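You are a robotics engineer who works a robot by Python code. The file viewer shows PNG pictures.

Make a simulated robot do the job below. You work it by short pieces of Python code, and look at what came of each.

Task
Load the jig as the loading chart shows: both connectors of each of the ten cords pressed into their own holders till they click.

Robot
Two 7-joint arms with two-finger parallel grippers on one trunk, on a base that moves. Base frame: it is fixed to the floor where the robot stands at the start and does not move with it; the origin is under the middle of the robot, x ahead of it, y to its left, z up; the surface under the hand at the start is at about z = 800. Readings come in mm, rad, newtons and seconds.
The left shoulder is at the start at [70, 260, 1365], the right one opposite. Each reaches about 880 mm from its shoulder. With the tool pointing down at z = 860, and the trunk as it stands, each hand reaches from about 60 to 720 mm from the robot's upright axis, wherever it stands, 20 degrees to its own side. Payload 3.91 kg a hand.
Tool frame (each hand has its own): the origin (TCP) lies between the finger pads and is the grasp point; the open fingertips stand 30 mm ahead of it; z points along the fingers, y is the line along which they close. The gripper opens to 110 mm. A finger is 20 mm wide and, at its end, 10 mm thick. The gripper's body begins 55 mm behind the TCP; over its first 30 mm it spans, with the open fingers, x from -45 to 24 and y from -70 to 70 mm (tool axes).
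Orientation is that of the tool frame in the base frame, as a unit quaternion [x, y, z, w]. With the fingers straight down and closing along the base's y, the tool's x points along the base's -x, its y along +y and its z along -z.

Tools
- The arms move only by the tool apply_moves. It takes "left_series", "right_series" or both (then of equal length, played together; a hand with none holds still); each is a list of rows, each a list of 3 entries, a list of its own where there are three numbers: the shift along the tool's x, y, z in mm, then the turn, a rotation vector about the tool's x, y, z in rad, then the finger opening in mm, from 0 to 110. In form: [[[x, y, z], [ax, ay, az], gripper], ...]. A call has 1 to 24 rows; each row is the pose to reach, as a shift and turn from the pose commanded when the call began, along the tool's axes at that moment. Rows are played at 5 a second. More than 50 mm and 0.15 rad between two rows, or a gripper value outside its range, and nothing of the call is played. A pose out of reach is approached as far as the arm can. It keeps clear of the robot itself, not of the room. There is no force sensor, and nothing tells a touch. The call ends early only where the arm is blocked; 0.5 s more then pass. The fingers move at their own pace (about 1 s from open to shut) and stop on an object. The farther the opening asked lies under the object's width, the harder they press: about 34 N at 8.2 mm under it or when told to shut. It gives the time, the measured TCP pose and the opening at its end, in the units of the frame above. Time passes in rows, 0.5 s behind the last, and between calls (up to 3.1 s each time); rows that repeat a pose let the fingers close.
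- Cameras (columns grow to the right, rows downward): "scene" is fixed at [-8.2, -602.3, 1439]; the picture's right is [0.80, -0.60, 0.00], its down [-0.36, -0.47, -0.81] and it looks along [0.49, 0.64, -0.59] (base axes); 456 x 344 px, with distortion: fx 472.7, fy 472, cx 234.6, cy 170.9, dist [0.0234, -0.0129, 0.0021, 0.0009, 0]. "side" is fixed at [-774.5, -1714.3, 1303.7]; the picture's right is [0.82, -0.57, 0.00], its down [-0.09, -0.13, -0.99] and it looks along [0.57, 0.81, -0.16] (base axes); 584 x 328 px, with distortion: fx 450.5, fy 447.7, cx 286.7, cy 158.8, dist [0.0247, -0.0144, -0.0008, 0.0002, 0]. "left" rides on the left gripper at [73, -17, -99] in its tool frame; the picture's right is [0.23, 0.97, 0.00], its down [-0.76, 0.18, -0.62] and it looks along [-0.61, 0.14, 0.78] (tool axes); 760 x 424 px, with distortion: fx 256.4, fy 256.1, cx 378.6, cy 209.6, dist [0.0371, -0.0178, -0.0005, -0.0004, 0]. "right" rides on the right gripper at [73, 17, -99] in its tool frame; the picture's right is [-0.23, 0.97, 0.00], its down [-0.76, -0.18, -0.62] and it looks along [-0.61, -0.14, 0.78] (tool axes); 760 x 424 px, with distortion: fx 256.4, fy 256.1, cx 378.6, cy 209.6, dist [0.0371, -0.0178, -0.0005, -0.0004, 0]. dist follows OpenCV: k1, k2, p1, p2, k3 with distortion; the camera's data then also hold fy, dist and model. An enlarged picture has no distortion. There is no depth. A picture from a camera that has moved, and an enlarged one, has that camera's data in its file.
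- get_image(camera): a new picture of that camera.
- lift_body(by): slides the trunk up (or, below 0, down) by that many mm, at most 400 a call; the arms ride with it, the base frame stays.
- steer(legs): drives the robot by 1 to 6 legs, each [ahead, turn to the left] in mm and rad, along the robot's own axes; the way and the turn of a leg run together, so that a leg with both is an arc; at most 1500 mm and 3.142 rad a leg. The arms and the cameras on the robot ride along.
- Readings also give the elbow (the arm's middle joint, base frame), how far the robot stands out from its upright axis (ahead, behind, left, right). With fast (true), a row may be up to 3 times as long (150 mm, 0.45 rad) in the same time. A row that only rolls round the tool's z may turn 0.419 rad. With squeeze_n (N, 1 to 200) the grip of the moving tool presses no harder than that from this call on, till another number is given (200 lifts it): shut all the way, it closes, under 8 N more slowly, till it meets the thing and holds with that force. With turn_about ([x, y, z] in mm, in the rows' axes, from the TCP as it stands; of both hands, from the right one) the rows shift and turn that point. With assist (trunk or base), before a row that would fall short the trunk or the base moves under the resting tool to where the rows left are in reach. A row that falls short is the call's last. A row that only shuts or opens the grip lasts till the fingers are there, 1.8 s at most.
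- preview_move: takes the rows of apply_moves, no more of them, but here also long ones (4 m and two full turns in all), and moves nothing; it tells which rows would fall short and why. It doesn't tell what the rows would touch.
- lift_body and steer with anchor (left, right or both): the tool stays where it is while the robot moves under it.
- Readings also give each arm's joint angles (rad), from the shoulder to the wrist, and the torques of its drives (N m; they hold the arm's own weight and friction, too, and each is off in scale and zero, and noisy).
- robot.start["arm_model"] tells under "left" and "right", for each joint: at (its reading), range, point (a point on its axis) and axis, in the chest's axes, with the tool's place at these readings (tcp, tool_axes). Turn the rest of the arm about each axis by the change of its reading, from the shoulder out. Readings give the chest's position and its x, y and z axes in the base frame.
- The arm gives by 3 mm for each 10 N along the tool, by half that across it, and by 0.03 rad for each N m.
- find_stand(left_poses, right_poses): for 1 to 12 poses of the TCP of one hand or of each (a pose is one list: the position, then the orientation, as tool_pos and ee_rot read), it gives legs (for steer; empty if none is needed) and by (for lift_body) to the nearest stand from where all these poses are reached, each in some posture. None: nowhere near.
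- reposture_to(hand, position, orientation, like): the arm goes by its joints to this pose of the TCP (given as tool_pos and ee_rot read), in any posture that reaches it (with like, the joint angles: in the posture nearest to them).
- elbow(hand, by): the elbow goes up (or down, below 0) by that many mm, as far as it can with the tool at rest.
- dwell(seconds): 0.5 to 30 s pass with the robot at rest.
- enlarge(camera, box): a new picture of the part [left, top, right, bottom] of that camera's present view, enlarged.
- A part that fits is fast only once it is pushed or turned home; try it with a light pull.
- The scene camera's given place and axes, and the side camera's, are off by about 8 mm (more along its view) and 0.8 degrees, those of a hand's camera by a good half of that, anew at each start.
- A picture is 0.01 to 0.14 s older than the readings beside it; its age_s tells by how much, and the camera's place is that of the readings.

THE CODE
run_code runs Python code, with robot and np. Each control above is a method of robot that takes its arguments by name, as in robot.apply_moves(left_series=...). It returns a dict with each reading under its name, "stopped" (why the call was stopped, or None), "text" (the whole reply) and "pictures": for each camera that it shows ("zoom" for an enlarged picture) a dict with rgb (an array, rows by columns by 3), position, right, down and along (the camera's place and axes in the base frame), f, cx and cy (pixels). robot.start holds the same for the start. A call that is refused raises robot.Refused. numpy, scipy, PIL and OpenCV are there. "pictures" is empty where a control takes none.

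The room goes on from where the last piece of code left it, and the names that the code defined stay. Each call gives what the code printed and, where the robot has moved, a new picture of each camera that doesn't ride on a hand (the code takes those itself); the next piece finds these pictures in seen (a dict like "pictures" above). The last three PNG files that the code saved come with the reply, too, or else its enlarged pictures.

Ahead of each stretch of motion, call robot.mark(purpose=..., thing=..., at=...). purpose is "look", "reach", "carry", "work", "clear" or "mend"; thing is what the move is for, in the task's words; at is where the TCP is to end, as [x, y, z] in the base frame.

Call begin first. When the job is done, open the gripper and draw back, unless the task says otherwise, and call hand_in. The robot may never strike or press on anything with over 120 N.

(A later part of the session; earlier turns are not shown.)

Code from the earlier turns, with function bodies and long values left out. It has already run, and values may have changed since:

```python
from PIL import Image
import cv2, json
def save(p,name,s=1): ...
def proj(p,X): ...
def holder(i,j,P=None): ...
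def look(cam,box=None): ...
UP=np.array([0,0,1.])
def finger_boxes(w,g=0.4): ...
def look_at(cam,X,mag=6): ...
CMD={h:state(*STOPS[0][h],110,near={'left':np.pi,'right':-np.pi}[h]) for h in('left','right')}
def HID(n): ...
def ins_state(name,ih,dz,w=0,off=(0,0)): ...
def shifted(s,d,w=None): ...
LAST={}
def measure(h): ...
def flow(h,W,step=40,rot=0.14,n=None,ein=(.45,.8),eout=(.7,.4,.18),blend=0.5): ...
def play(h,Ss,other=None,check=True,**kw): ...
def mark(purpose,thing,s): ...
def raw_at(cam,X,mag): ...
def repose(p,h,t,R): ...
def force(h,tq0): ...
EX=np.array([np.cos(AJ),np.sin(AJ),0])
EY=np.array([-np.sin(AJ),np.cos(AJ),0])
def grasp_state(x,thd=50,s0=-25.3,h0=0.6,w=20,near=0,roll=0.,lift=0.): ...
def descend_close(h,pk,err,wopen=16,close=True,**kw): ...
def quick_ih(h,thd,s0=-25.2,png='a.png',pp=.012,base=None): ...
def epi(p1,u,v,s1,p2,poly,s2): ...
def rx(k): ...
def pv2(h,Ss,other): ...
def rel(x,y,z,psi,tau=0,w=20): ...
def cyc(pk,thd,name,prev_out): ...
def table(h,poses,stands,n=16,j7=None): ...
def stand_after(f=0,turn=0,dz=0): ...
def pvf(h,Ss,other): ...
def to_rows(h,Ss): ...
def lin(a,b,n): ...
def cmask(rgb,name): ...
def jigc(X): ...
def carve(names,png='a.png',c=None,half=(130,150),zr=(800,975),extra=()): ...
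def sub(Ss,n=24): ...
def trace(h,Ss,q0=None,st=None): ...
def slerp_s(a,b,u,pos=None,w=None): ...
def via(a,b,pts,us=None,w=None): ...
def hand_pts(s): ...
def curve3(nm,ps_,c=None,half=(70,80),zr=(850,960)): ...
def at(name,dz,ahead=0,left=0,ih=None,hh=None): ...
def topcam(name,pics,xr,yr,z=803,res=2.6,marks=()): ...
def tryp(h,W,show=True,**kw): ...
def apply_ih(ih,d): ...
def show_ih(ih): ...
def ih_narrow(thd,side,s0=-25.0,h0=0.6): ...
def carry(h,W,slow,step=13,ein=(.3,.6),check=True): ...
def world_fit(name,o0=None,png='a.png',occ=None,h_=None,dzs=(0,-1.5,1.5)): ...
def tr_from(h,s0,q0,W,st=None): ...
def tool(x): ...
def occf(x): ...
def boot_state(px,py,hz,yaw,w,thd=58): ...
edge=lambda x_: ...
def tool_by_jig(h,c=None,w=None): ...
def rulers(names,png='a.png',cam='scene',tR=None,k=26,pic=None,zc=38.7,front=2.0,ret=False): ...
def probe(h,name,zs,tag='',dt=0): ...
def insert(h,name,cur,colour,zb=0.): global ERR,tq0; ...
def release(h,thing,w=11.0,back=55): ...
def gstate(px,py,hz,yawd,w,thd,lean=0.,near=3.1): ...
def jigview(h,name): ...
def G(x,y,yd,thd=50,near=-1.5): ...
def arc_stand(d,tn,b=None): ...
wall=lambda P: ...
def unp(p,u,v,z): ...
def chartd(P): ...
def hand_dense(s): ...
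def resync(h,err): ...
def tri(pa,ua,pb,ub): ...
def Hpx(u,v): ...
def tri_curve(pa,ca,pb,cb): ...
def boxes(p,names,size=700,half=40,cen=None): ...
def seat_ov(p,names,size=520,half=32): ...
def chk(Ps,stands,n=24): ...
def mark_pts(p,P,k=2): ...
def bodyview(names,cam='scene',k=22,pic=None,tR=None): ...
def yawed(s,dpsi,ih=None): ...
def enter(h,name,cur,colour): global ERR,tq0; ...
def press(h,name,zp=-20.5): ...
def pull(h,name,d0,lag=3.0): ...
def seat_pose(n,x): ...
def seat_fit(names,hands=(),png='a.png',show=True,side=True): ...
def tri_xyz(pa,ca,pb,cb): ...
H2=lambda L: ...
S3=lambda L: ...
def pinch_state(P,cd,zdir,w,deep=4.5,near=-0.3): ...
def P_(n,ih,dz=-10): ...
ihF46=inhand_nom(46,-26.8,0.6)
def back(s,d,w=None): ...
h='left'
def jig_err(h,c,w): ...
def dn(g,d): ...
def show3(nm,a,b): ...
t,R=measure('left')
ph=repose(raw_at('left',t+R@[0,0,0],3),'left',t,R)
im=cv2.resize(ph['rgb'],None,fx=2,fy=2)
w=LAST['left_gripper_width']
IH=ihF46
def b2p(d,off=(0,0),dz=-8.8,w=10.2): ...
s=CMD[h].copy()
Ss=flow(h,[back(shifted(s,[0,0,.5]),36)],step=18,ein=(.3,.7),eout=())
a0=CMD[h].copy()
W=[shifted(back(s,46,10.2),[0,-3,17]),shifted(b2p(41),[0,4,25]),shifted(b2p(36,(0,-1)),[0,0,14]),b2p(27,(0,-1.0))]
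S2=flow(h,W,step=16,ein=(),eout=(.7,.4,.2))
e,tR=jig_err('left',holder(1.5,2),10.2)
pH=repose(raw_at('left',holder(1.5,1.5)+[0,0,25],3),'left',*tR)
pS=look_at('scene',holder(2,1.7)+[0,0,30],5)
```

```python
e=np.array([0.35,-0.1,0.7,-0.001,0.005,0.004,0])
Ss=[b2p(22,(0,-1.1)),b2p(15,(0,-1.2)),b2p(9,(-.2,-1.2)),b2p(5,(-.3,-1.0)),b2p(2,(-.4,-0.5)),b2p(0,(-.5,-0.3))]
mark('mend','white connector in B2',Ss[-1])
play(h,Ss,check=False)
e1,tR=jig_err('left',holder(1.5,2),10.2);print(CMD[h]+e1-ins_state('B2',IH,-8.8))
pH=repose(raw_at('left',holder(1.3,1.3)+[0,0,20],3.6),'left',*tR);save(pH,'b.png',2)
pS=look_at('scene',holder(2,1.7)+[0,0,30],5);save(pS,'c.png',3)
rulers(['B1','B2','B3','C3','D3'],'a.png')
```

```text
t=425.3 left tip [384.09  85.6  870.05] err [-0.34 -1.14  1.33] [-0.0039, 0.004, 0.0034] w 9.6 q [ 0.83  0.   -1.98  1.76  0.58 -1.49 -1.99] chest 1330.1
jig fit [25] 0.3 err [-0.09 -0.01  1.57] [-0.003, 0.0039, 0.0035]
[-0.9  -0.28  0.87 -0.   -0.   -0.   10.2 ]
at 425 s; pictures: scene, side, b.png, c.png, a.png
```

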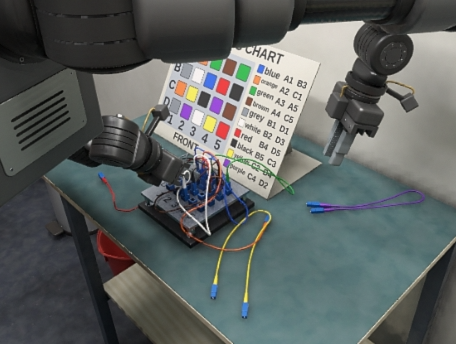

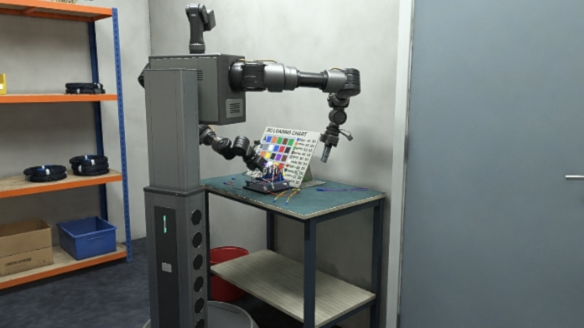

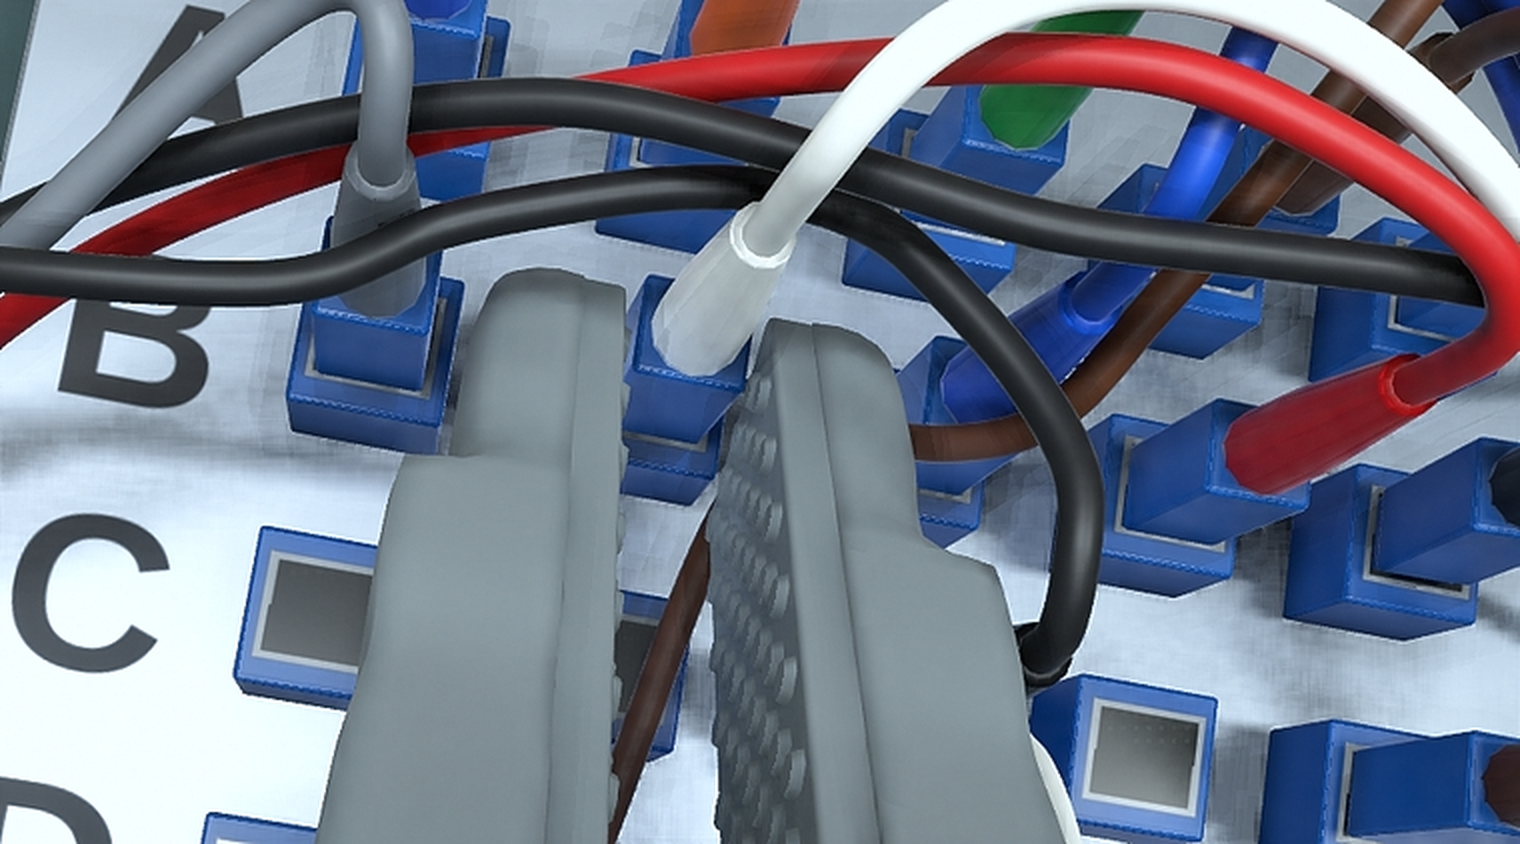

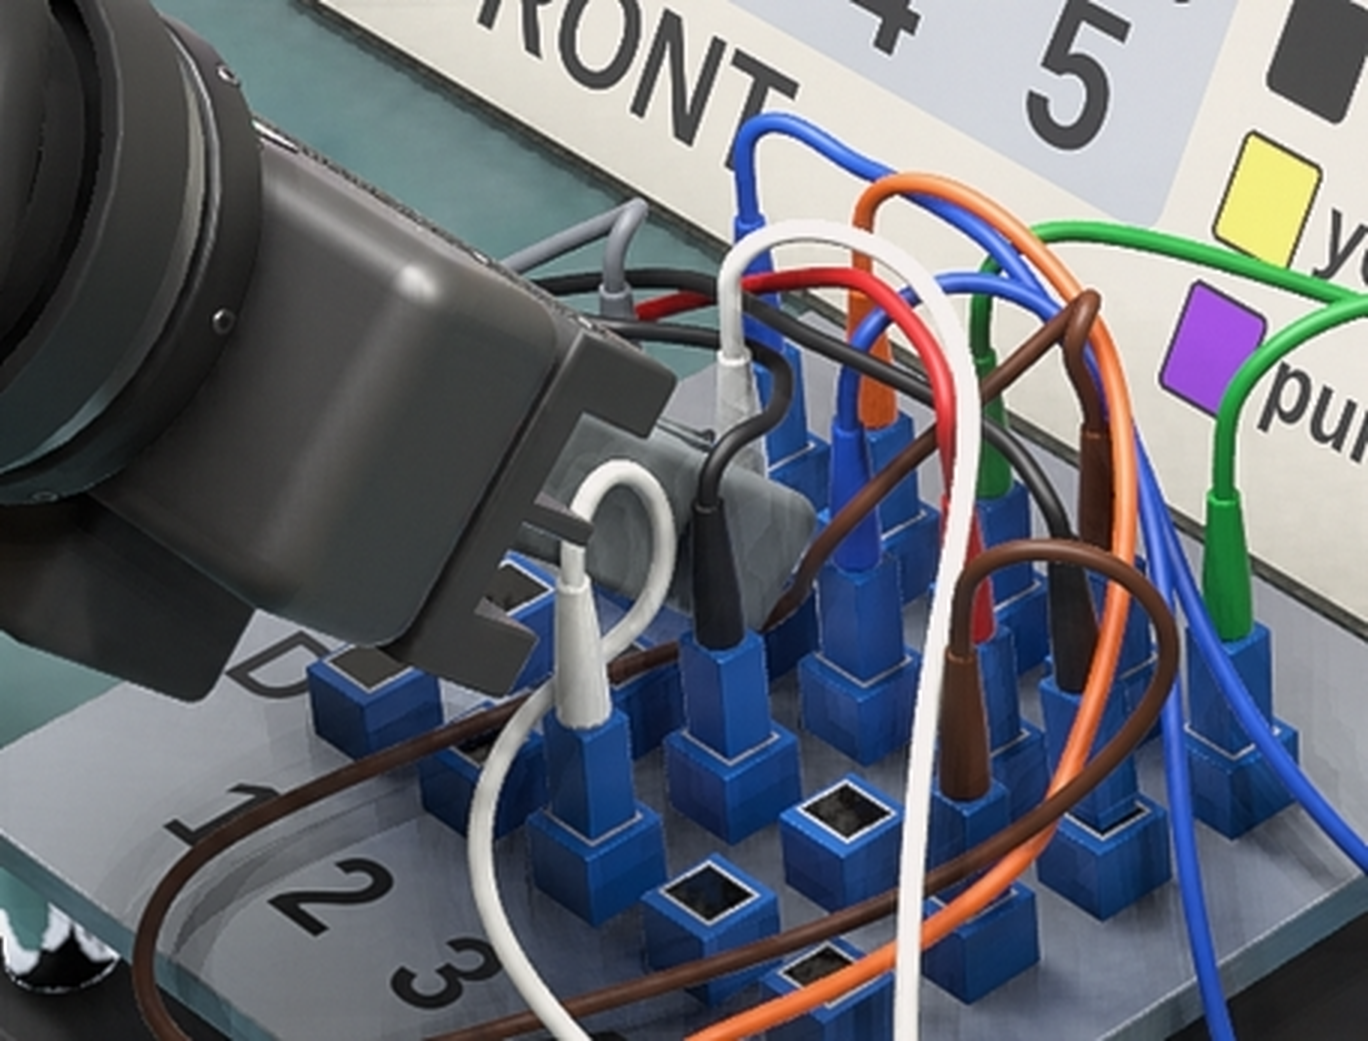

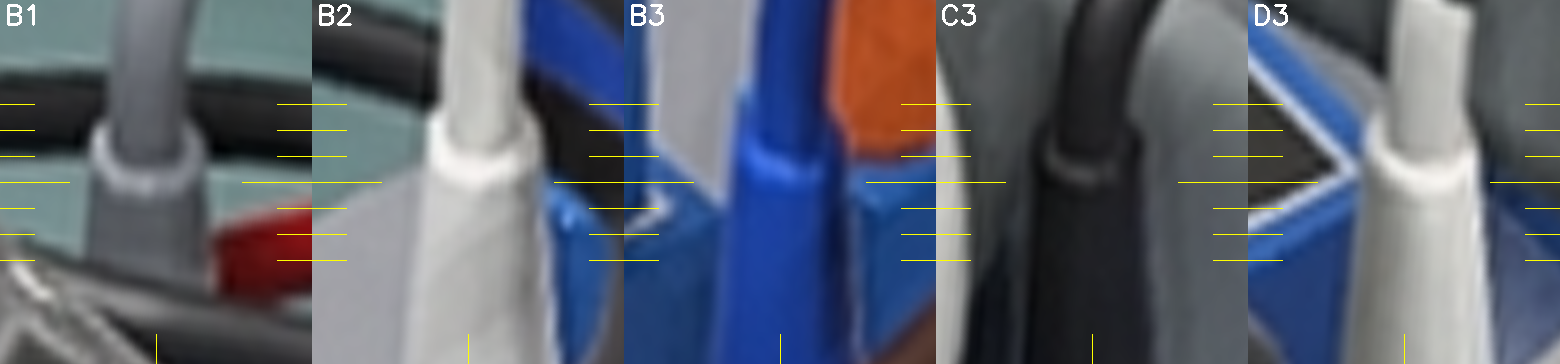

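```python
g0=shifted(back(CMD[h],-1.1),[0,0.2,0],10.2)
play(h,[g0,g0,shifted(g0,0,0)],check=False);g0=CMD[h].copy();tq0=np.array(LAST[h+'_joint torques'])
R5=lambda ns:rulers(ns,ret=True)[:,:312*len(ns)]
r0=R5(['B2'])
e0,tR=jig_err('left',holder(1.5,2),8.8)
if LAST['left_gripper_width']<8.8:
    play(h,[dn(g0,d) for d in(1.5,3.5,5.5,7.8,7.8)],check=False);F=force(h,tq0);print('force',F)
    e1,tR=jig_err('left',holder(1.5,2),8.8);print('moved',7.8-(e1-e0)[2])
Image.fromarray(np.hstack([r0,R5(['B2','B3','C3','D3'])])).save('a.png')
pH=repose(raw_at('left',holder(1.3,1.3)+[0,0,20],3.6),'left',*tR);save(pH,'b.png',1.5)
```

```text
t=426.3 left tip [385.35  85.13 868.83] err [ 0.14 -1.91  0.89] [-0.0034, 0.0057, 0.0025] w 7.7 q [ 0.83  0.   -1.98  1.75  0.58 -1.48 -1.99] chest 1330.1
jig fit [26] 0.35 err [-0.49  0.    0.69] [-0.0041, 0.0059, 0.0027]
t=427.4 left tip [385.75  86.34 867.13] err [ 0.54 -0.69  6.98] [-0.0006, 0.0229, -0.0005] w 7.7 q [ 0.84 -0.01 -2.02  1.74  0.6  -1.48 -1.96] chest 1331.1
force [  1.47  -2.99 -20.91]
jig fit [30] 0.32 err [-0.6  -0.13  7.13] [-0.0006, 0.0225, -0.001]
moved 1.3511616337211079
at 427 s; pictures: scene, side, a.png, b.png
```

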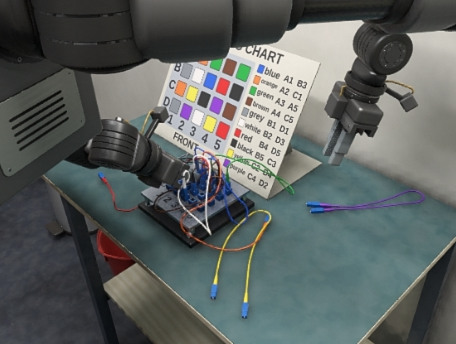

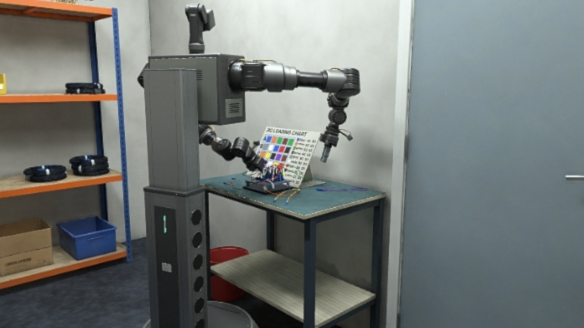

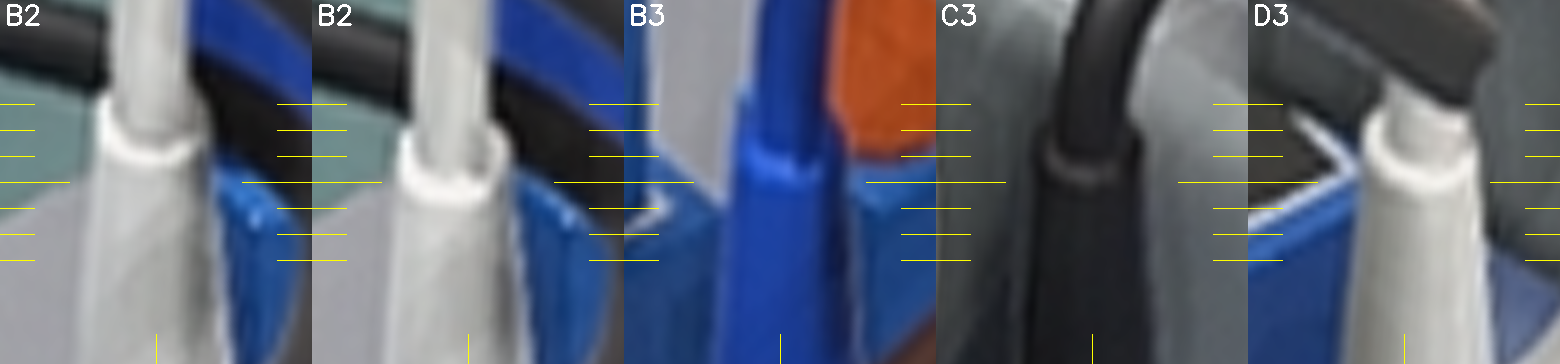

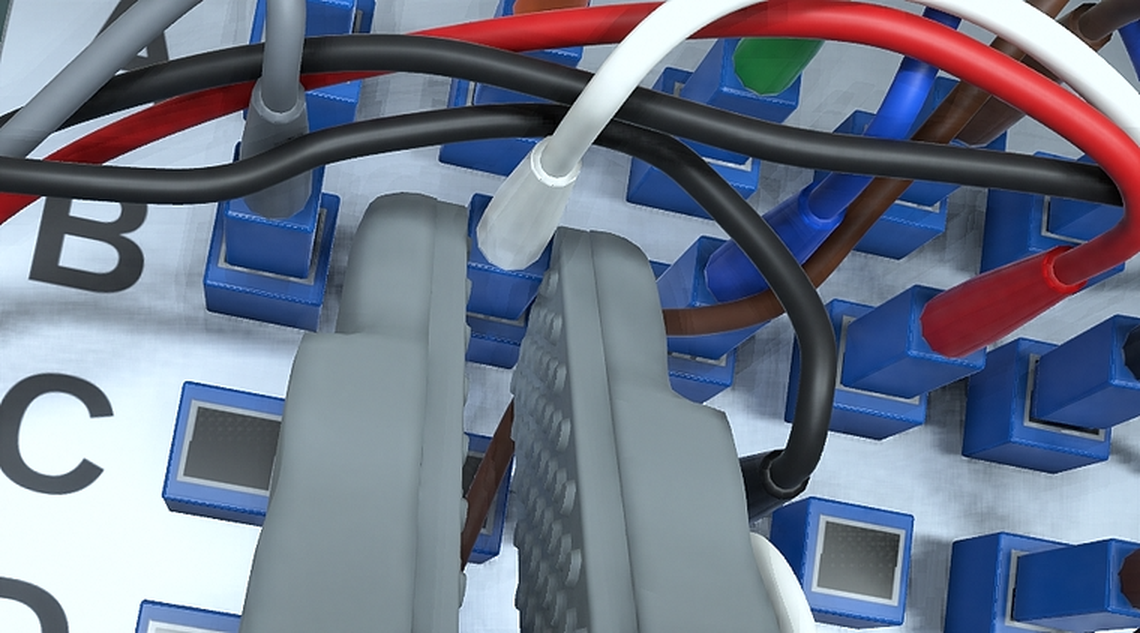

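```python
r1=R5(['B2'])
play(h,[dn(g0,d) for d in(4.5,1.5,-0.4,-0.4)],check=False);F=force(h,tq0);print('force',F)
e2,tR=jig_err('left',holder(1.5,2),8.8);print('tool rose',8.2+(e2-e1)[2])
Image.fromarray(np.hstack([r0,r1,R5(['B2'])])).save('a.png')
```

```text
t=428.3 left tip [384.3   85.29 867.95] err [-0.91 -1.75 -0.39] [-0.0069, 0.0014, 0.0024] w 7.7 q [ 0.82  0.01 -1.97  1.75  0.56 -1.48 -1.99] chest 1329.8
force [1.16 1.66 3.35]
jig fit [30] 0.37 err [-0.41 -0.12 -1.02] [-0.0058, 0.0016, 0.0031]
tool rose 0.049390977369011324
at 428 s; pictures: scene, side, a.png
```

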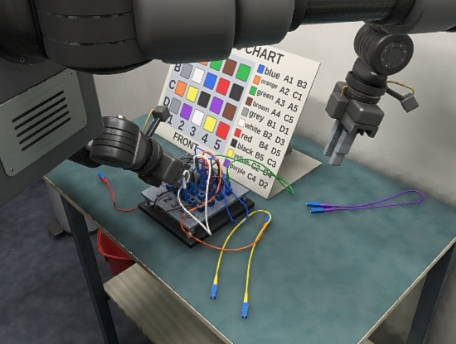

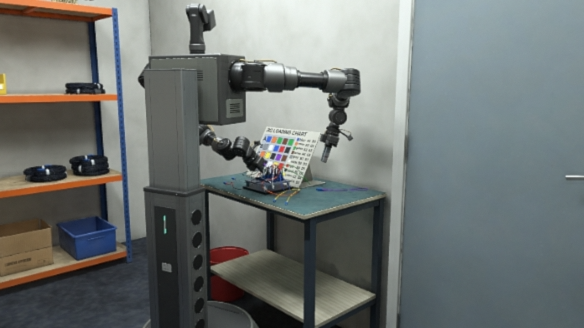

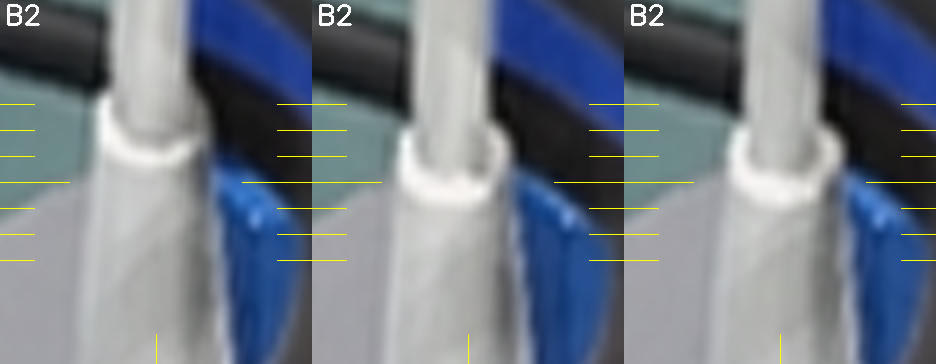

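```python
s=shifted(dn(g0,1.3),[0,0.35,0])
mark('clear','white connector in B2',back(s,45))
play(h,[s,s,shifted(s,0,10.8)],check=False)
Image.fromarray(R5(['B2','B3','C3','D3','B1'])).save('a.png')
s=CMD[h].copy()
b4=ins_state('B4',ihF46,-8.8,10.5)
W=[back(s,50),shifted(back(s,66),[0,-8,14]),shifted(back(b4,66),[0,6,16]),back(b4,50),b4]
Ss=tryp(h,W,step=20);print(np.round(trace(h,Ss),2))
```

```text
t=429.4 left tip [385.6   88.32 866.75] err [0.4  0.94 0.1 ] [0.0036, 0.0012, 0.0023] w 11.1 q [ 0.82  0.   -1.97  1.75  0.57 -1.48 -1.98] chest 1330.1
12 ok q3 max -1.97 j5 min 0.58 j6 min -1.76 j2 min -0.16 end [ 0.79 -0.12 -1.97  1.64  0.58 -1.5  -2.  ]
[[ 0.84 -0.   -1.99  1.78  0.58 -1.5  -1.97  0.  ]
 [ 0.88 -0.01 -2.05  1.83  0.6  -1.56 -1.93  0.  ]
 [ 0.94 -0.03 -2.1   1.9   0.62 -1.63 -1.88  0.  ]
 [ 0.98 -0.06 -2.14  1.95  0.63 -1.69 -1.84  0.  ]
 [ 1.   -0.09 -2.13  1.97  0.63 -1.75 -1.83  0.  ]
 [ 0.98 -0.14 -2.11  1.93  0.62 -1.76 -1.84  0.  ]
 [ 0.94 -0.16 -2.1   1.87  0.62 -1.73 -1.87  0.  ]
 [ 0.89 -0.15 -2.08  1.8   0.62 -1.66 -1.9   0.  ]
 [ 0.85 -0.13 -2.04  1.73  0.61 -1.59 -1.95  0.  ]
 [ 0.81 -0.13 -2.    1.68  0.59 -1.54 -1.98  0.  ]
 [ 0.79 -0.12 -1.98  1.65  0.58 -1.51 -2.    0.  ]
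 [ 0.79 -0.12 -1.97  1.64  0.58 -1.5  -2.    0.  ]]
at 430 s; pictures: scene, side, a.png
```

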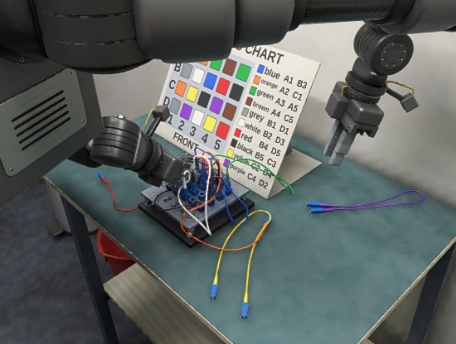

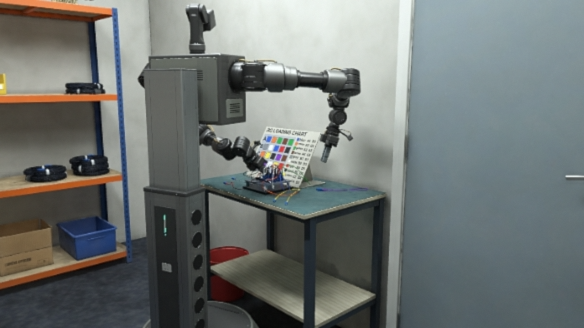

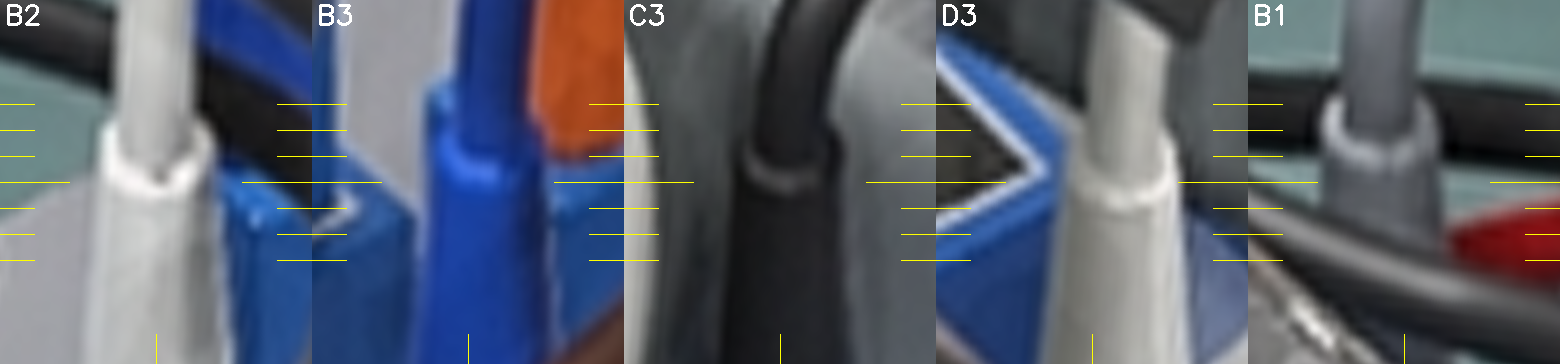

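```python
e3,tR=jig_err('left',holder(1.5,2),11)
pH=repose(raw_at('left',holder(1.3,1.3)+[0,0,20],3.6),'left',*tR);save(pH,'b.png',2)
Image.fromarray(rulers(['B1','B2','B3','C3','A2'],cam='left',tR=tR,ret=True)).save('a.png')
Image.fromarray(bodyview(['B1','B2','B3','B4'],cam='left',tR=tR,k=18)).save('c.png')
```

```text
jig fit [29] 0.3 err [0.34 0.41 0.77] [0.004, 0.001, 0.002]
at 430 s; pictures: b.png, a.png, c.png
```

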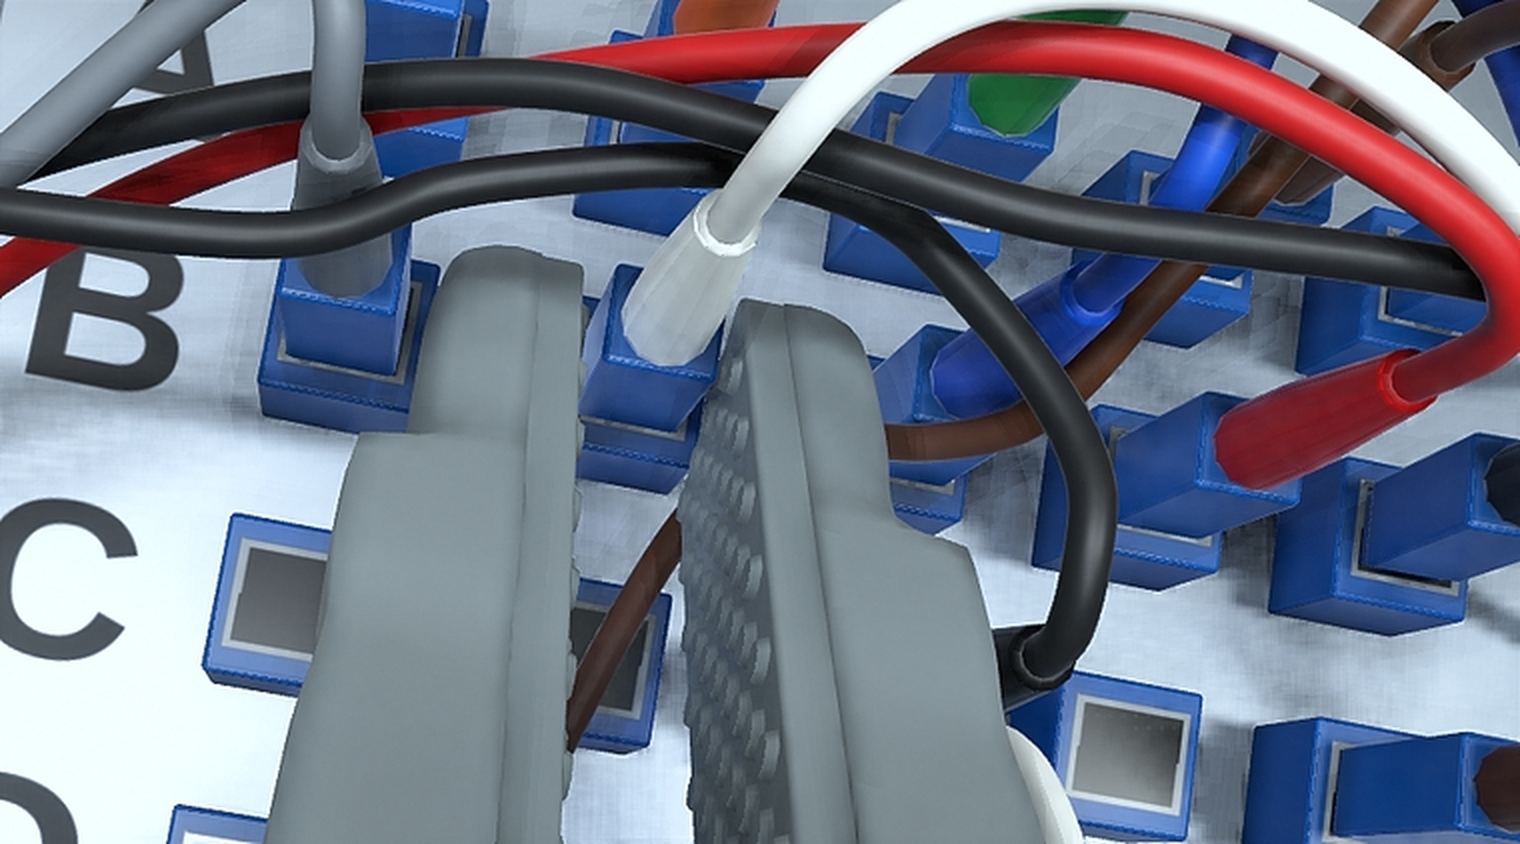

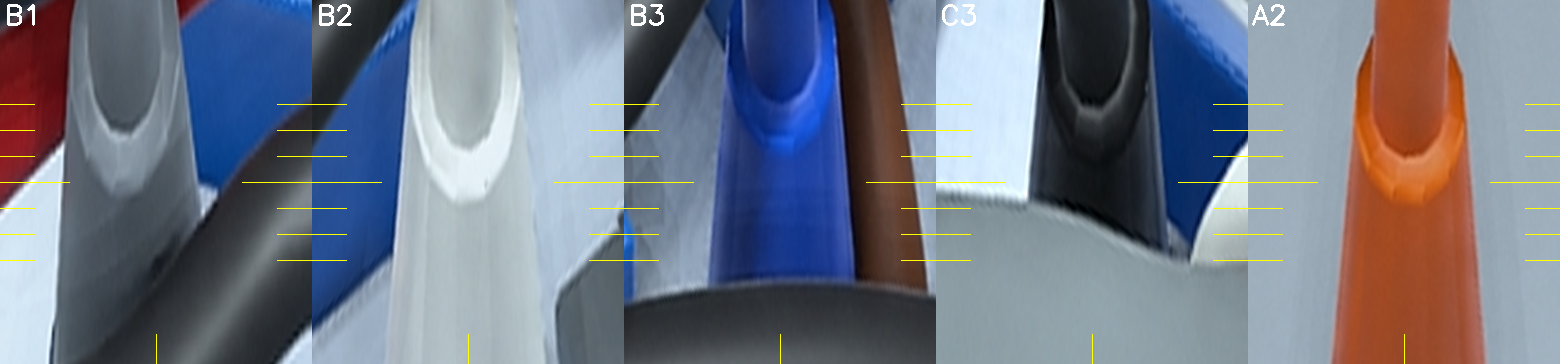

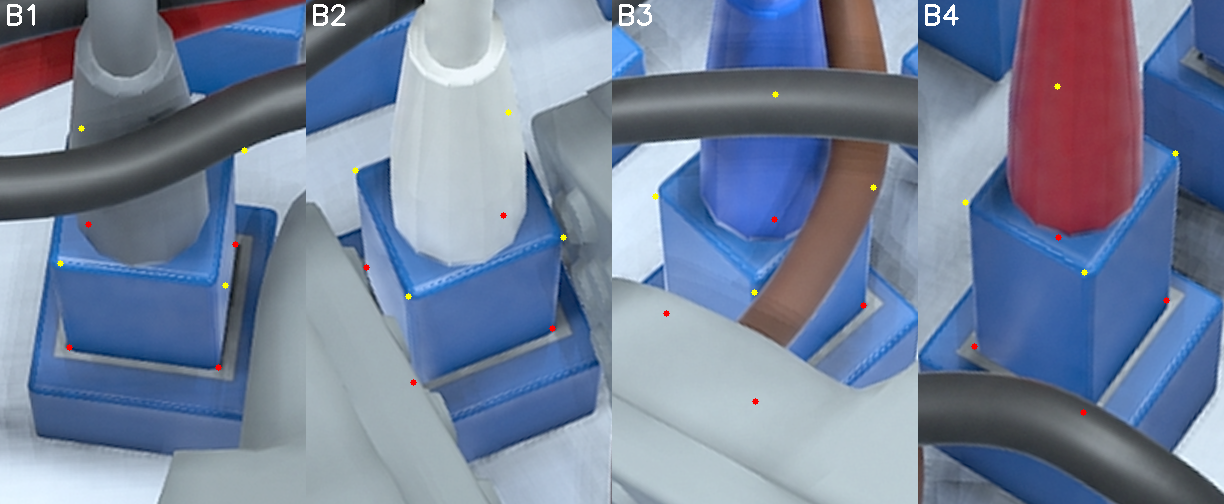

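```python
e=np.array([0.1,0.0,0.5,0,0.004,0.003,0])
def bp(n,d,off=(0,0),dz=-8.8,w=10.8): return back(ins_state(n,IH,dz,w,off)-e,d)
s=CMD[h].copy()
W=[shifted(back(s,30),[0,0,1]),shifted(back(s,58),[0,0,6]),shifted(back(s,68),[0,-12,20]),shifted(bp('B4',68),[0,10,19]),shifted(bp('B4',60),[0,0,6])]
Ss=flow(h,W,step=19,ein=(.25,.6));print(np.round(jigc(np.array(Ss)[:,:3]),2))
mark('mend','red connector in B4',W[-1])
play(h,Ss)
e1,tR=jig_err('left',holder(2,2),11)
pH=repose(raw_at('left',holder(1.5,2.5)+[0,0,25],2.8),'left',*tR);save(pH,'b.png',2)
pS=look_at('scene',holder(2,2.5)+[0,0,30],5);save(pS,'c.png',3)
Image.fromarray(np.vstack([rulers(['B1','B2','B3','C3','D3'],ret=True),rulers(['B1','B2','B3','C3','B4'],cam='left',tR=tR,ret=True)])).save('a.png')
```

```text
[[ 1.29  1.98 11.31]
 [ 1.61  1.98 19.21]
 [ 2.13  1.98 32.67]
 [ 2.61  1.99 46.75]
 [ 3.01  2.16 61.81]
 [ 3.2   2.65 74.24]
 [ 3.15  3.4  75.16]
 [ 3.04  3.79 67.33]
 [ 2.98  3.93 61.  ]
 [ 2.95  3.99 58.16]]
t=431.9 left tip [348.86  34.5  917.5 ] err [0.18 0.53 0.73] [0.0045, -0.0006, 0.002] w 11.1 q [ 0.95 -0.17 -2.13  1.86  0.68 -1.74 -1.88] chest 1330.7
jig fit [70] 0.33 err [ 0.14  0.18 -0.09] [0.0052, -0.0002, 0.002]
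at 432 s; pictures: scene, side, b.png, c.png, a.png
```

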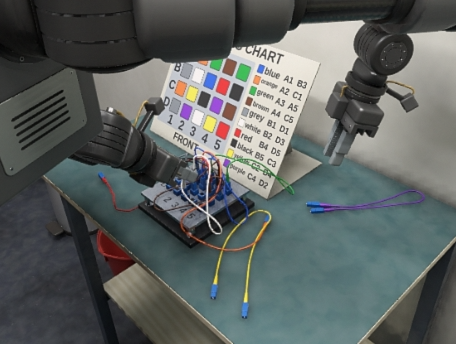

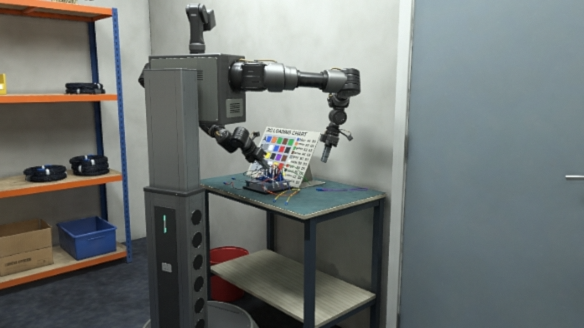

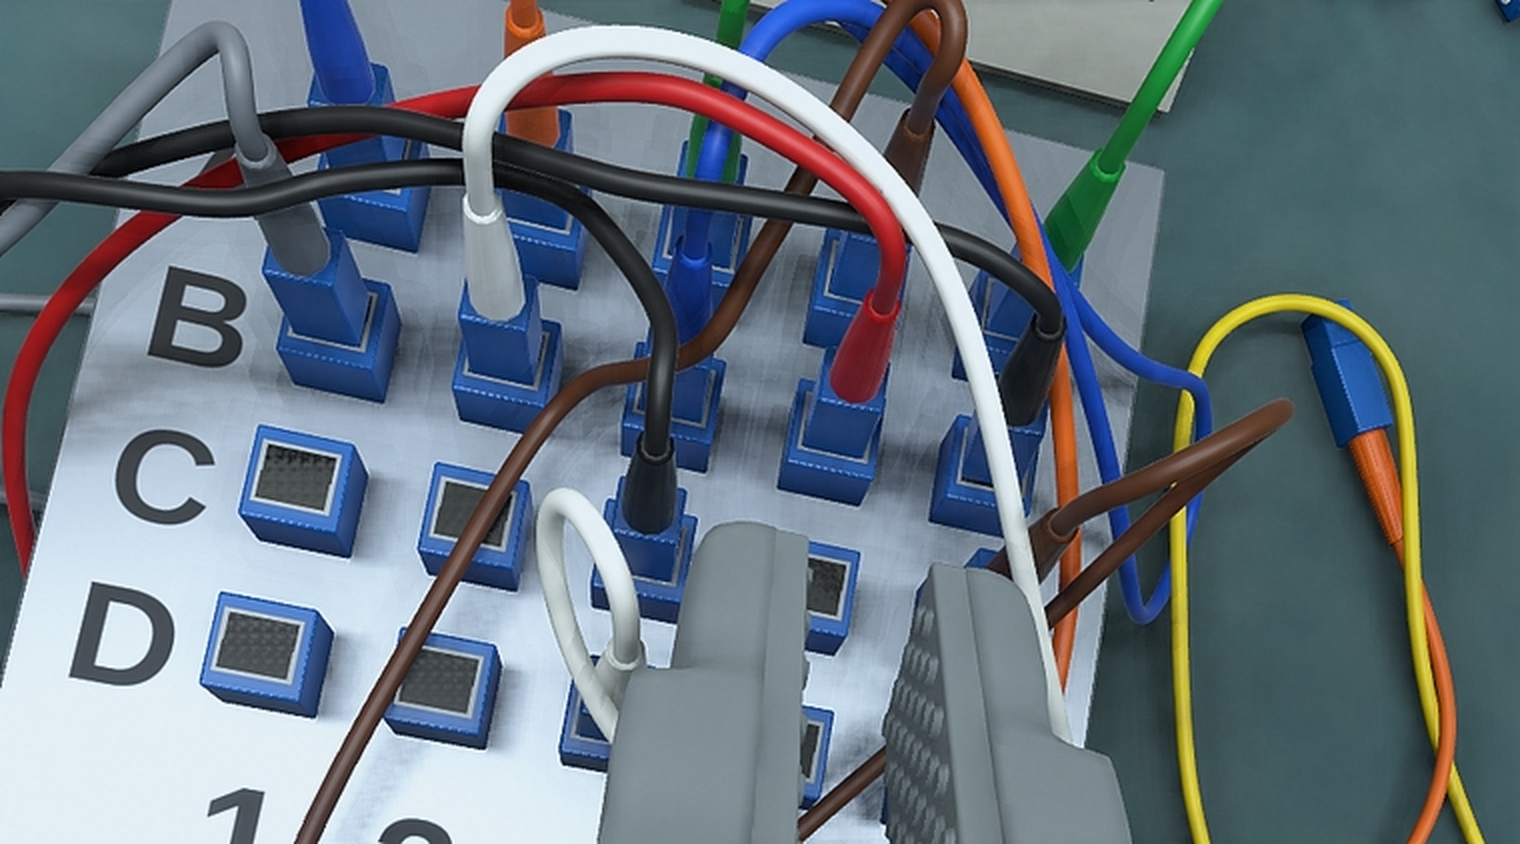

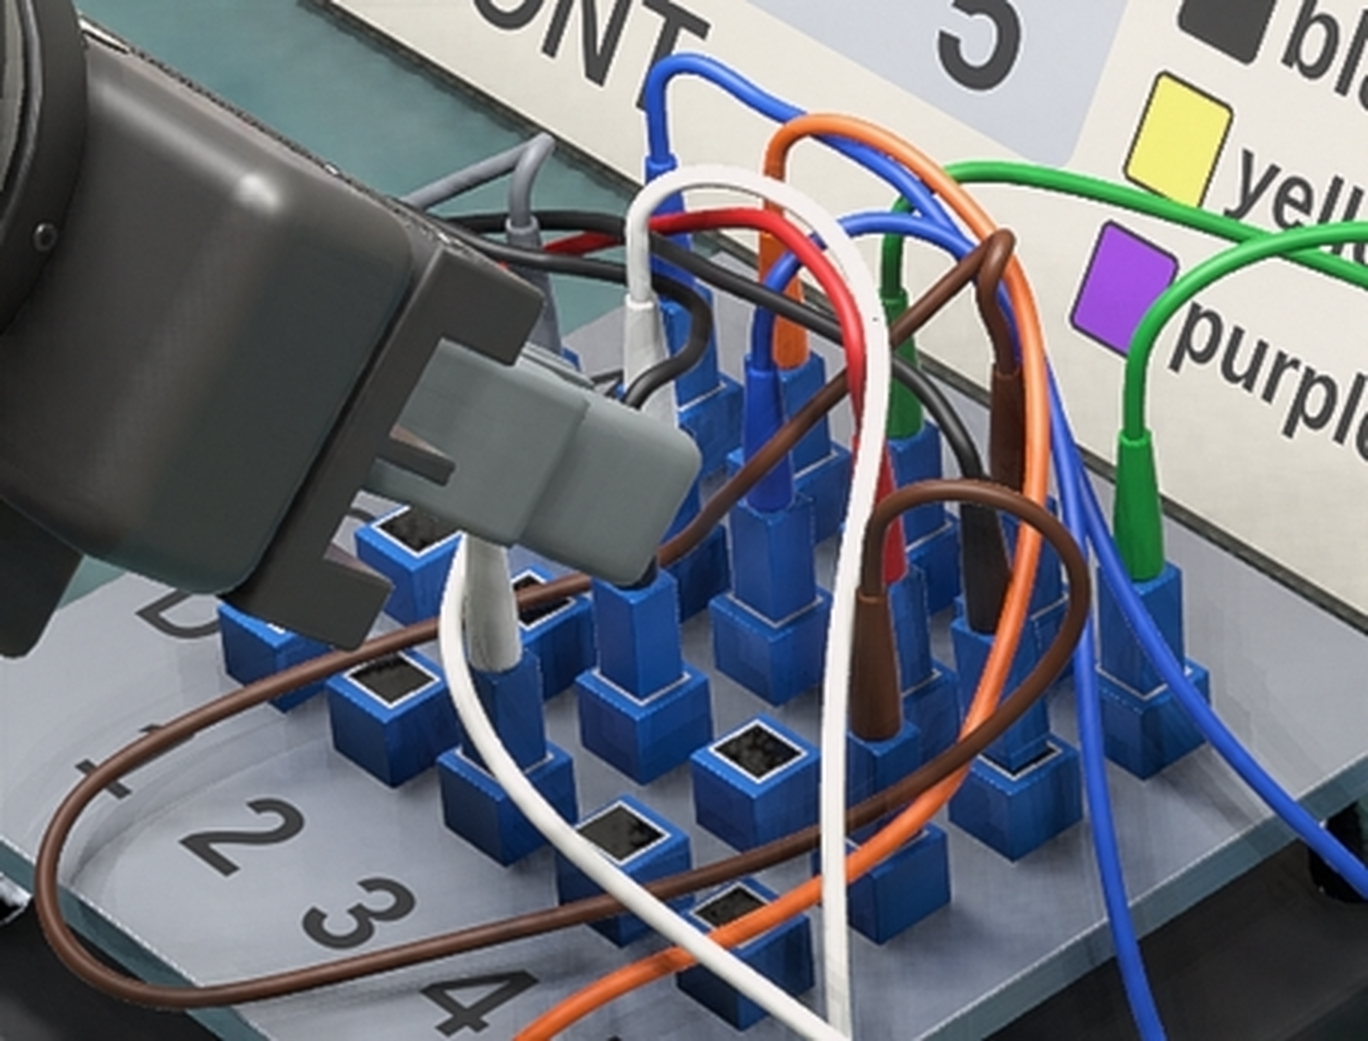

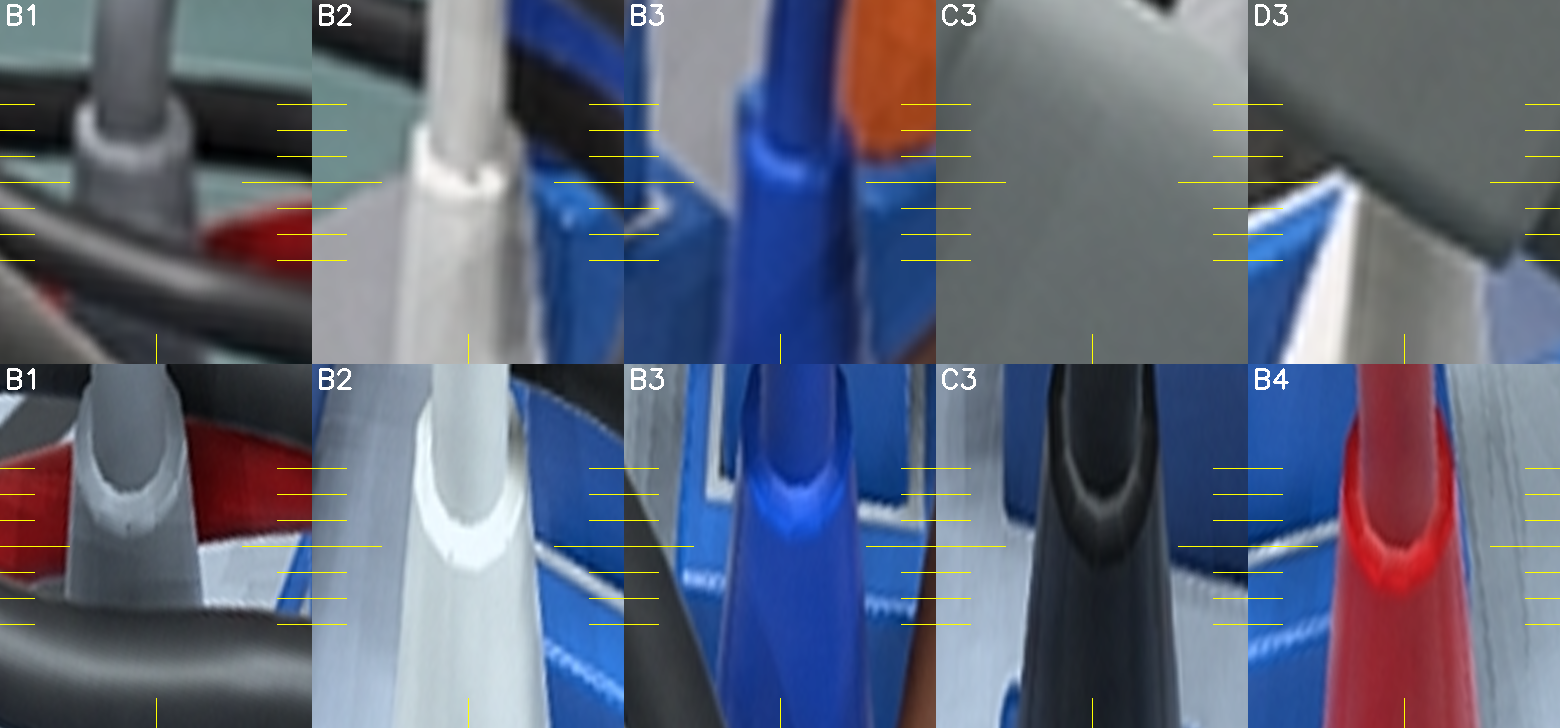

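```python
def solve_top(n,obs):
    X=holder(*HID(n))+[0,0,38.7];A=[];b=[]
    for C,u,v in obs:
        d=np.array(C)-X;hd=np.hypot(d[0],d[1]);vv=np.r_[d[:2]/hd,0];sd=np.cross(UP,vv)
        A+=[sd,UP-vv*d[2]/hd];b+=[u,v]
    A=np.array(A);b=np.array(b);w=1/np.linalg.norm(A,axis=1);x=np.linalg.lstsq(A*w[:,None],b*w,rcond=None)[0]
    print(n,'ahead %.2f left %.2f up %.2f'%(x@EX,x@EY,x[2]),'res',np.round(A@x-b,2));return x
CS=pS['position'];CH=pH['position'];print(CH)
solve_top('B1',[(CS,-0.9,1.0),(CH,-1.0,1.15)])
solve_top('B2',[(CS,-0.15,-0.05),(CH,0.05,-0.2)])
solve_top('B3',[(CS,0.6,0.5),(CH,0.65,1.2)])
solve_top('B4',[(CS,-1.5,1.2),(CH,-0.2,-1.2)])
Image.fromarray(bodyview(['B1','B2','B3','C3','B4','B5'],cam='left',tR=tR,k=15)).save('a.png')
Wl=show3('white B2 leg',[(700,50),(800,100),(890,180),(950,280),(990,400),(1020,550),(1050,680)],[(640,290),(640,210),(700,175),(780,195),(850,250),(878,330),(870,450),(848,580),(835,720),(835,900),(840,1035)])
```

```text
[ 306.44   45.65 1057.82]
B1 ahead -0.27 left 1.06 up 0.57 res [ 0.05  0.03 -0.04 -0.07]
B2 ahead -0.21 left -0.10 up 0.12 res [ 0.04  0.03 -0.03 -0.08]
B3 ahead 0.29 left -0.62 up 0.73 res [ 0.01  0.01 -0.01 -0.03]
B4 ahead -1.51 left 0.50 up 1.63 res [ 0.01  0.01 -0.   -0.03]
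white B2 leg
[[0.19, 2.9, 47.17], [0.62, 3.39, 58.32], [0.85, 3.85, 57.0], [2.09, 3.96, 92.3], [2.54, 4.14, 95.44], [2.05, 4.91, 34.22], [2.53, 5.33, 19.86]]
at 432 s; pictures: a.png
```

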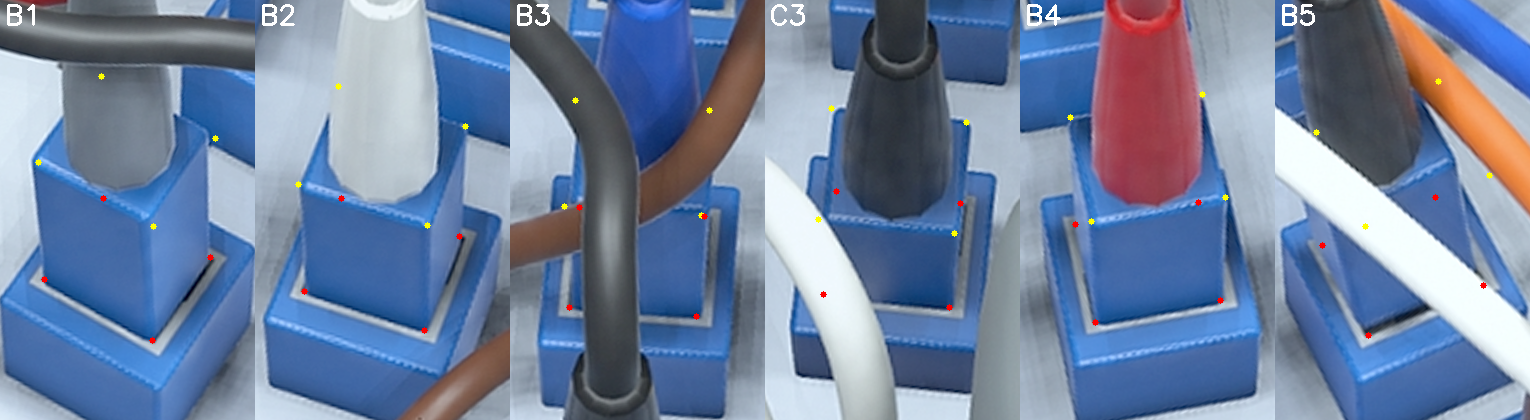

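```python
Image.fromarray(np.vstack([rulers(['D3','C3','A1','A2','A5'],cam='left',tR=tR,ret=True),rulers(['D3','C3','B3','B2','A5'],cam='side',ret=True)])).save('a.png')
Image.fromarray(bodyview(['D3','C3','B3','A5'],cam='scene',k=20)).save('b.png')
```

```text
at 432 s; pictures: a.png, b.png
```

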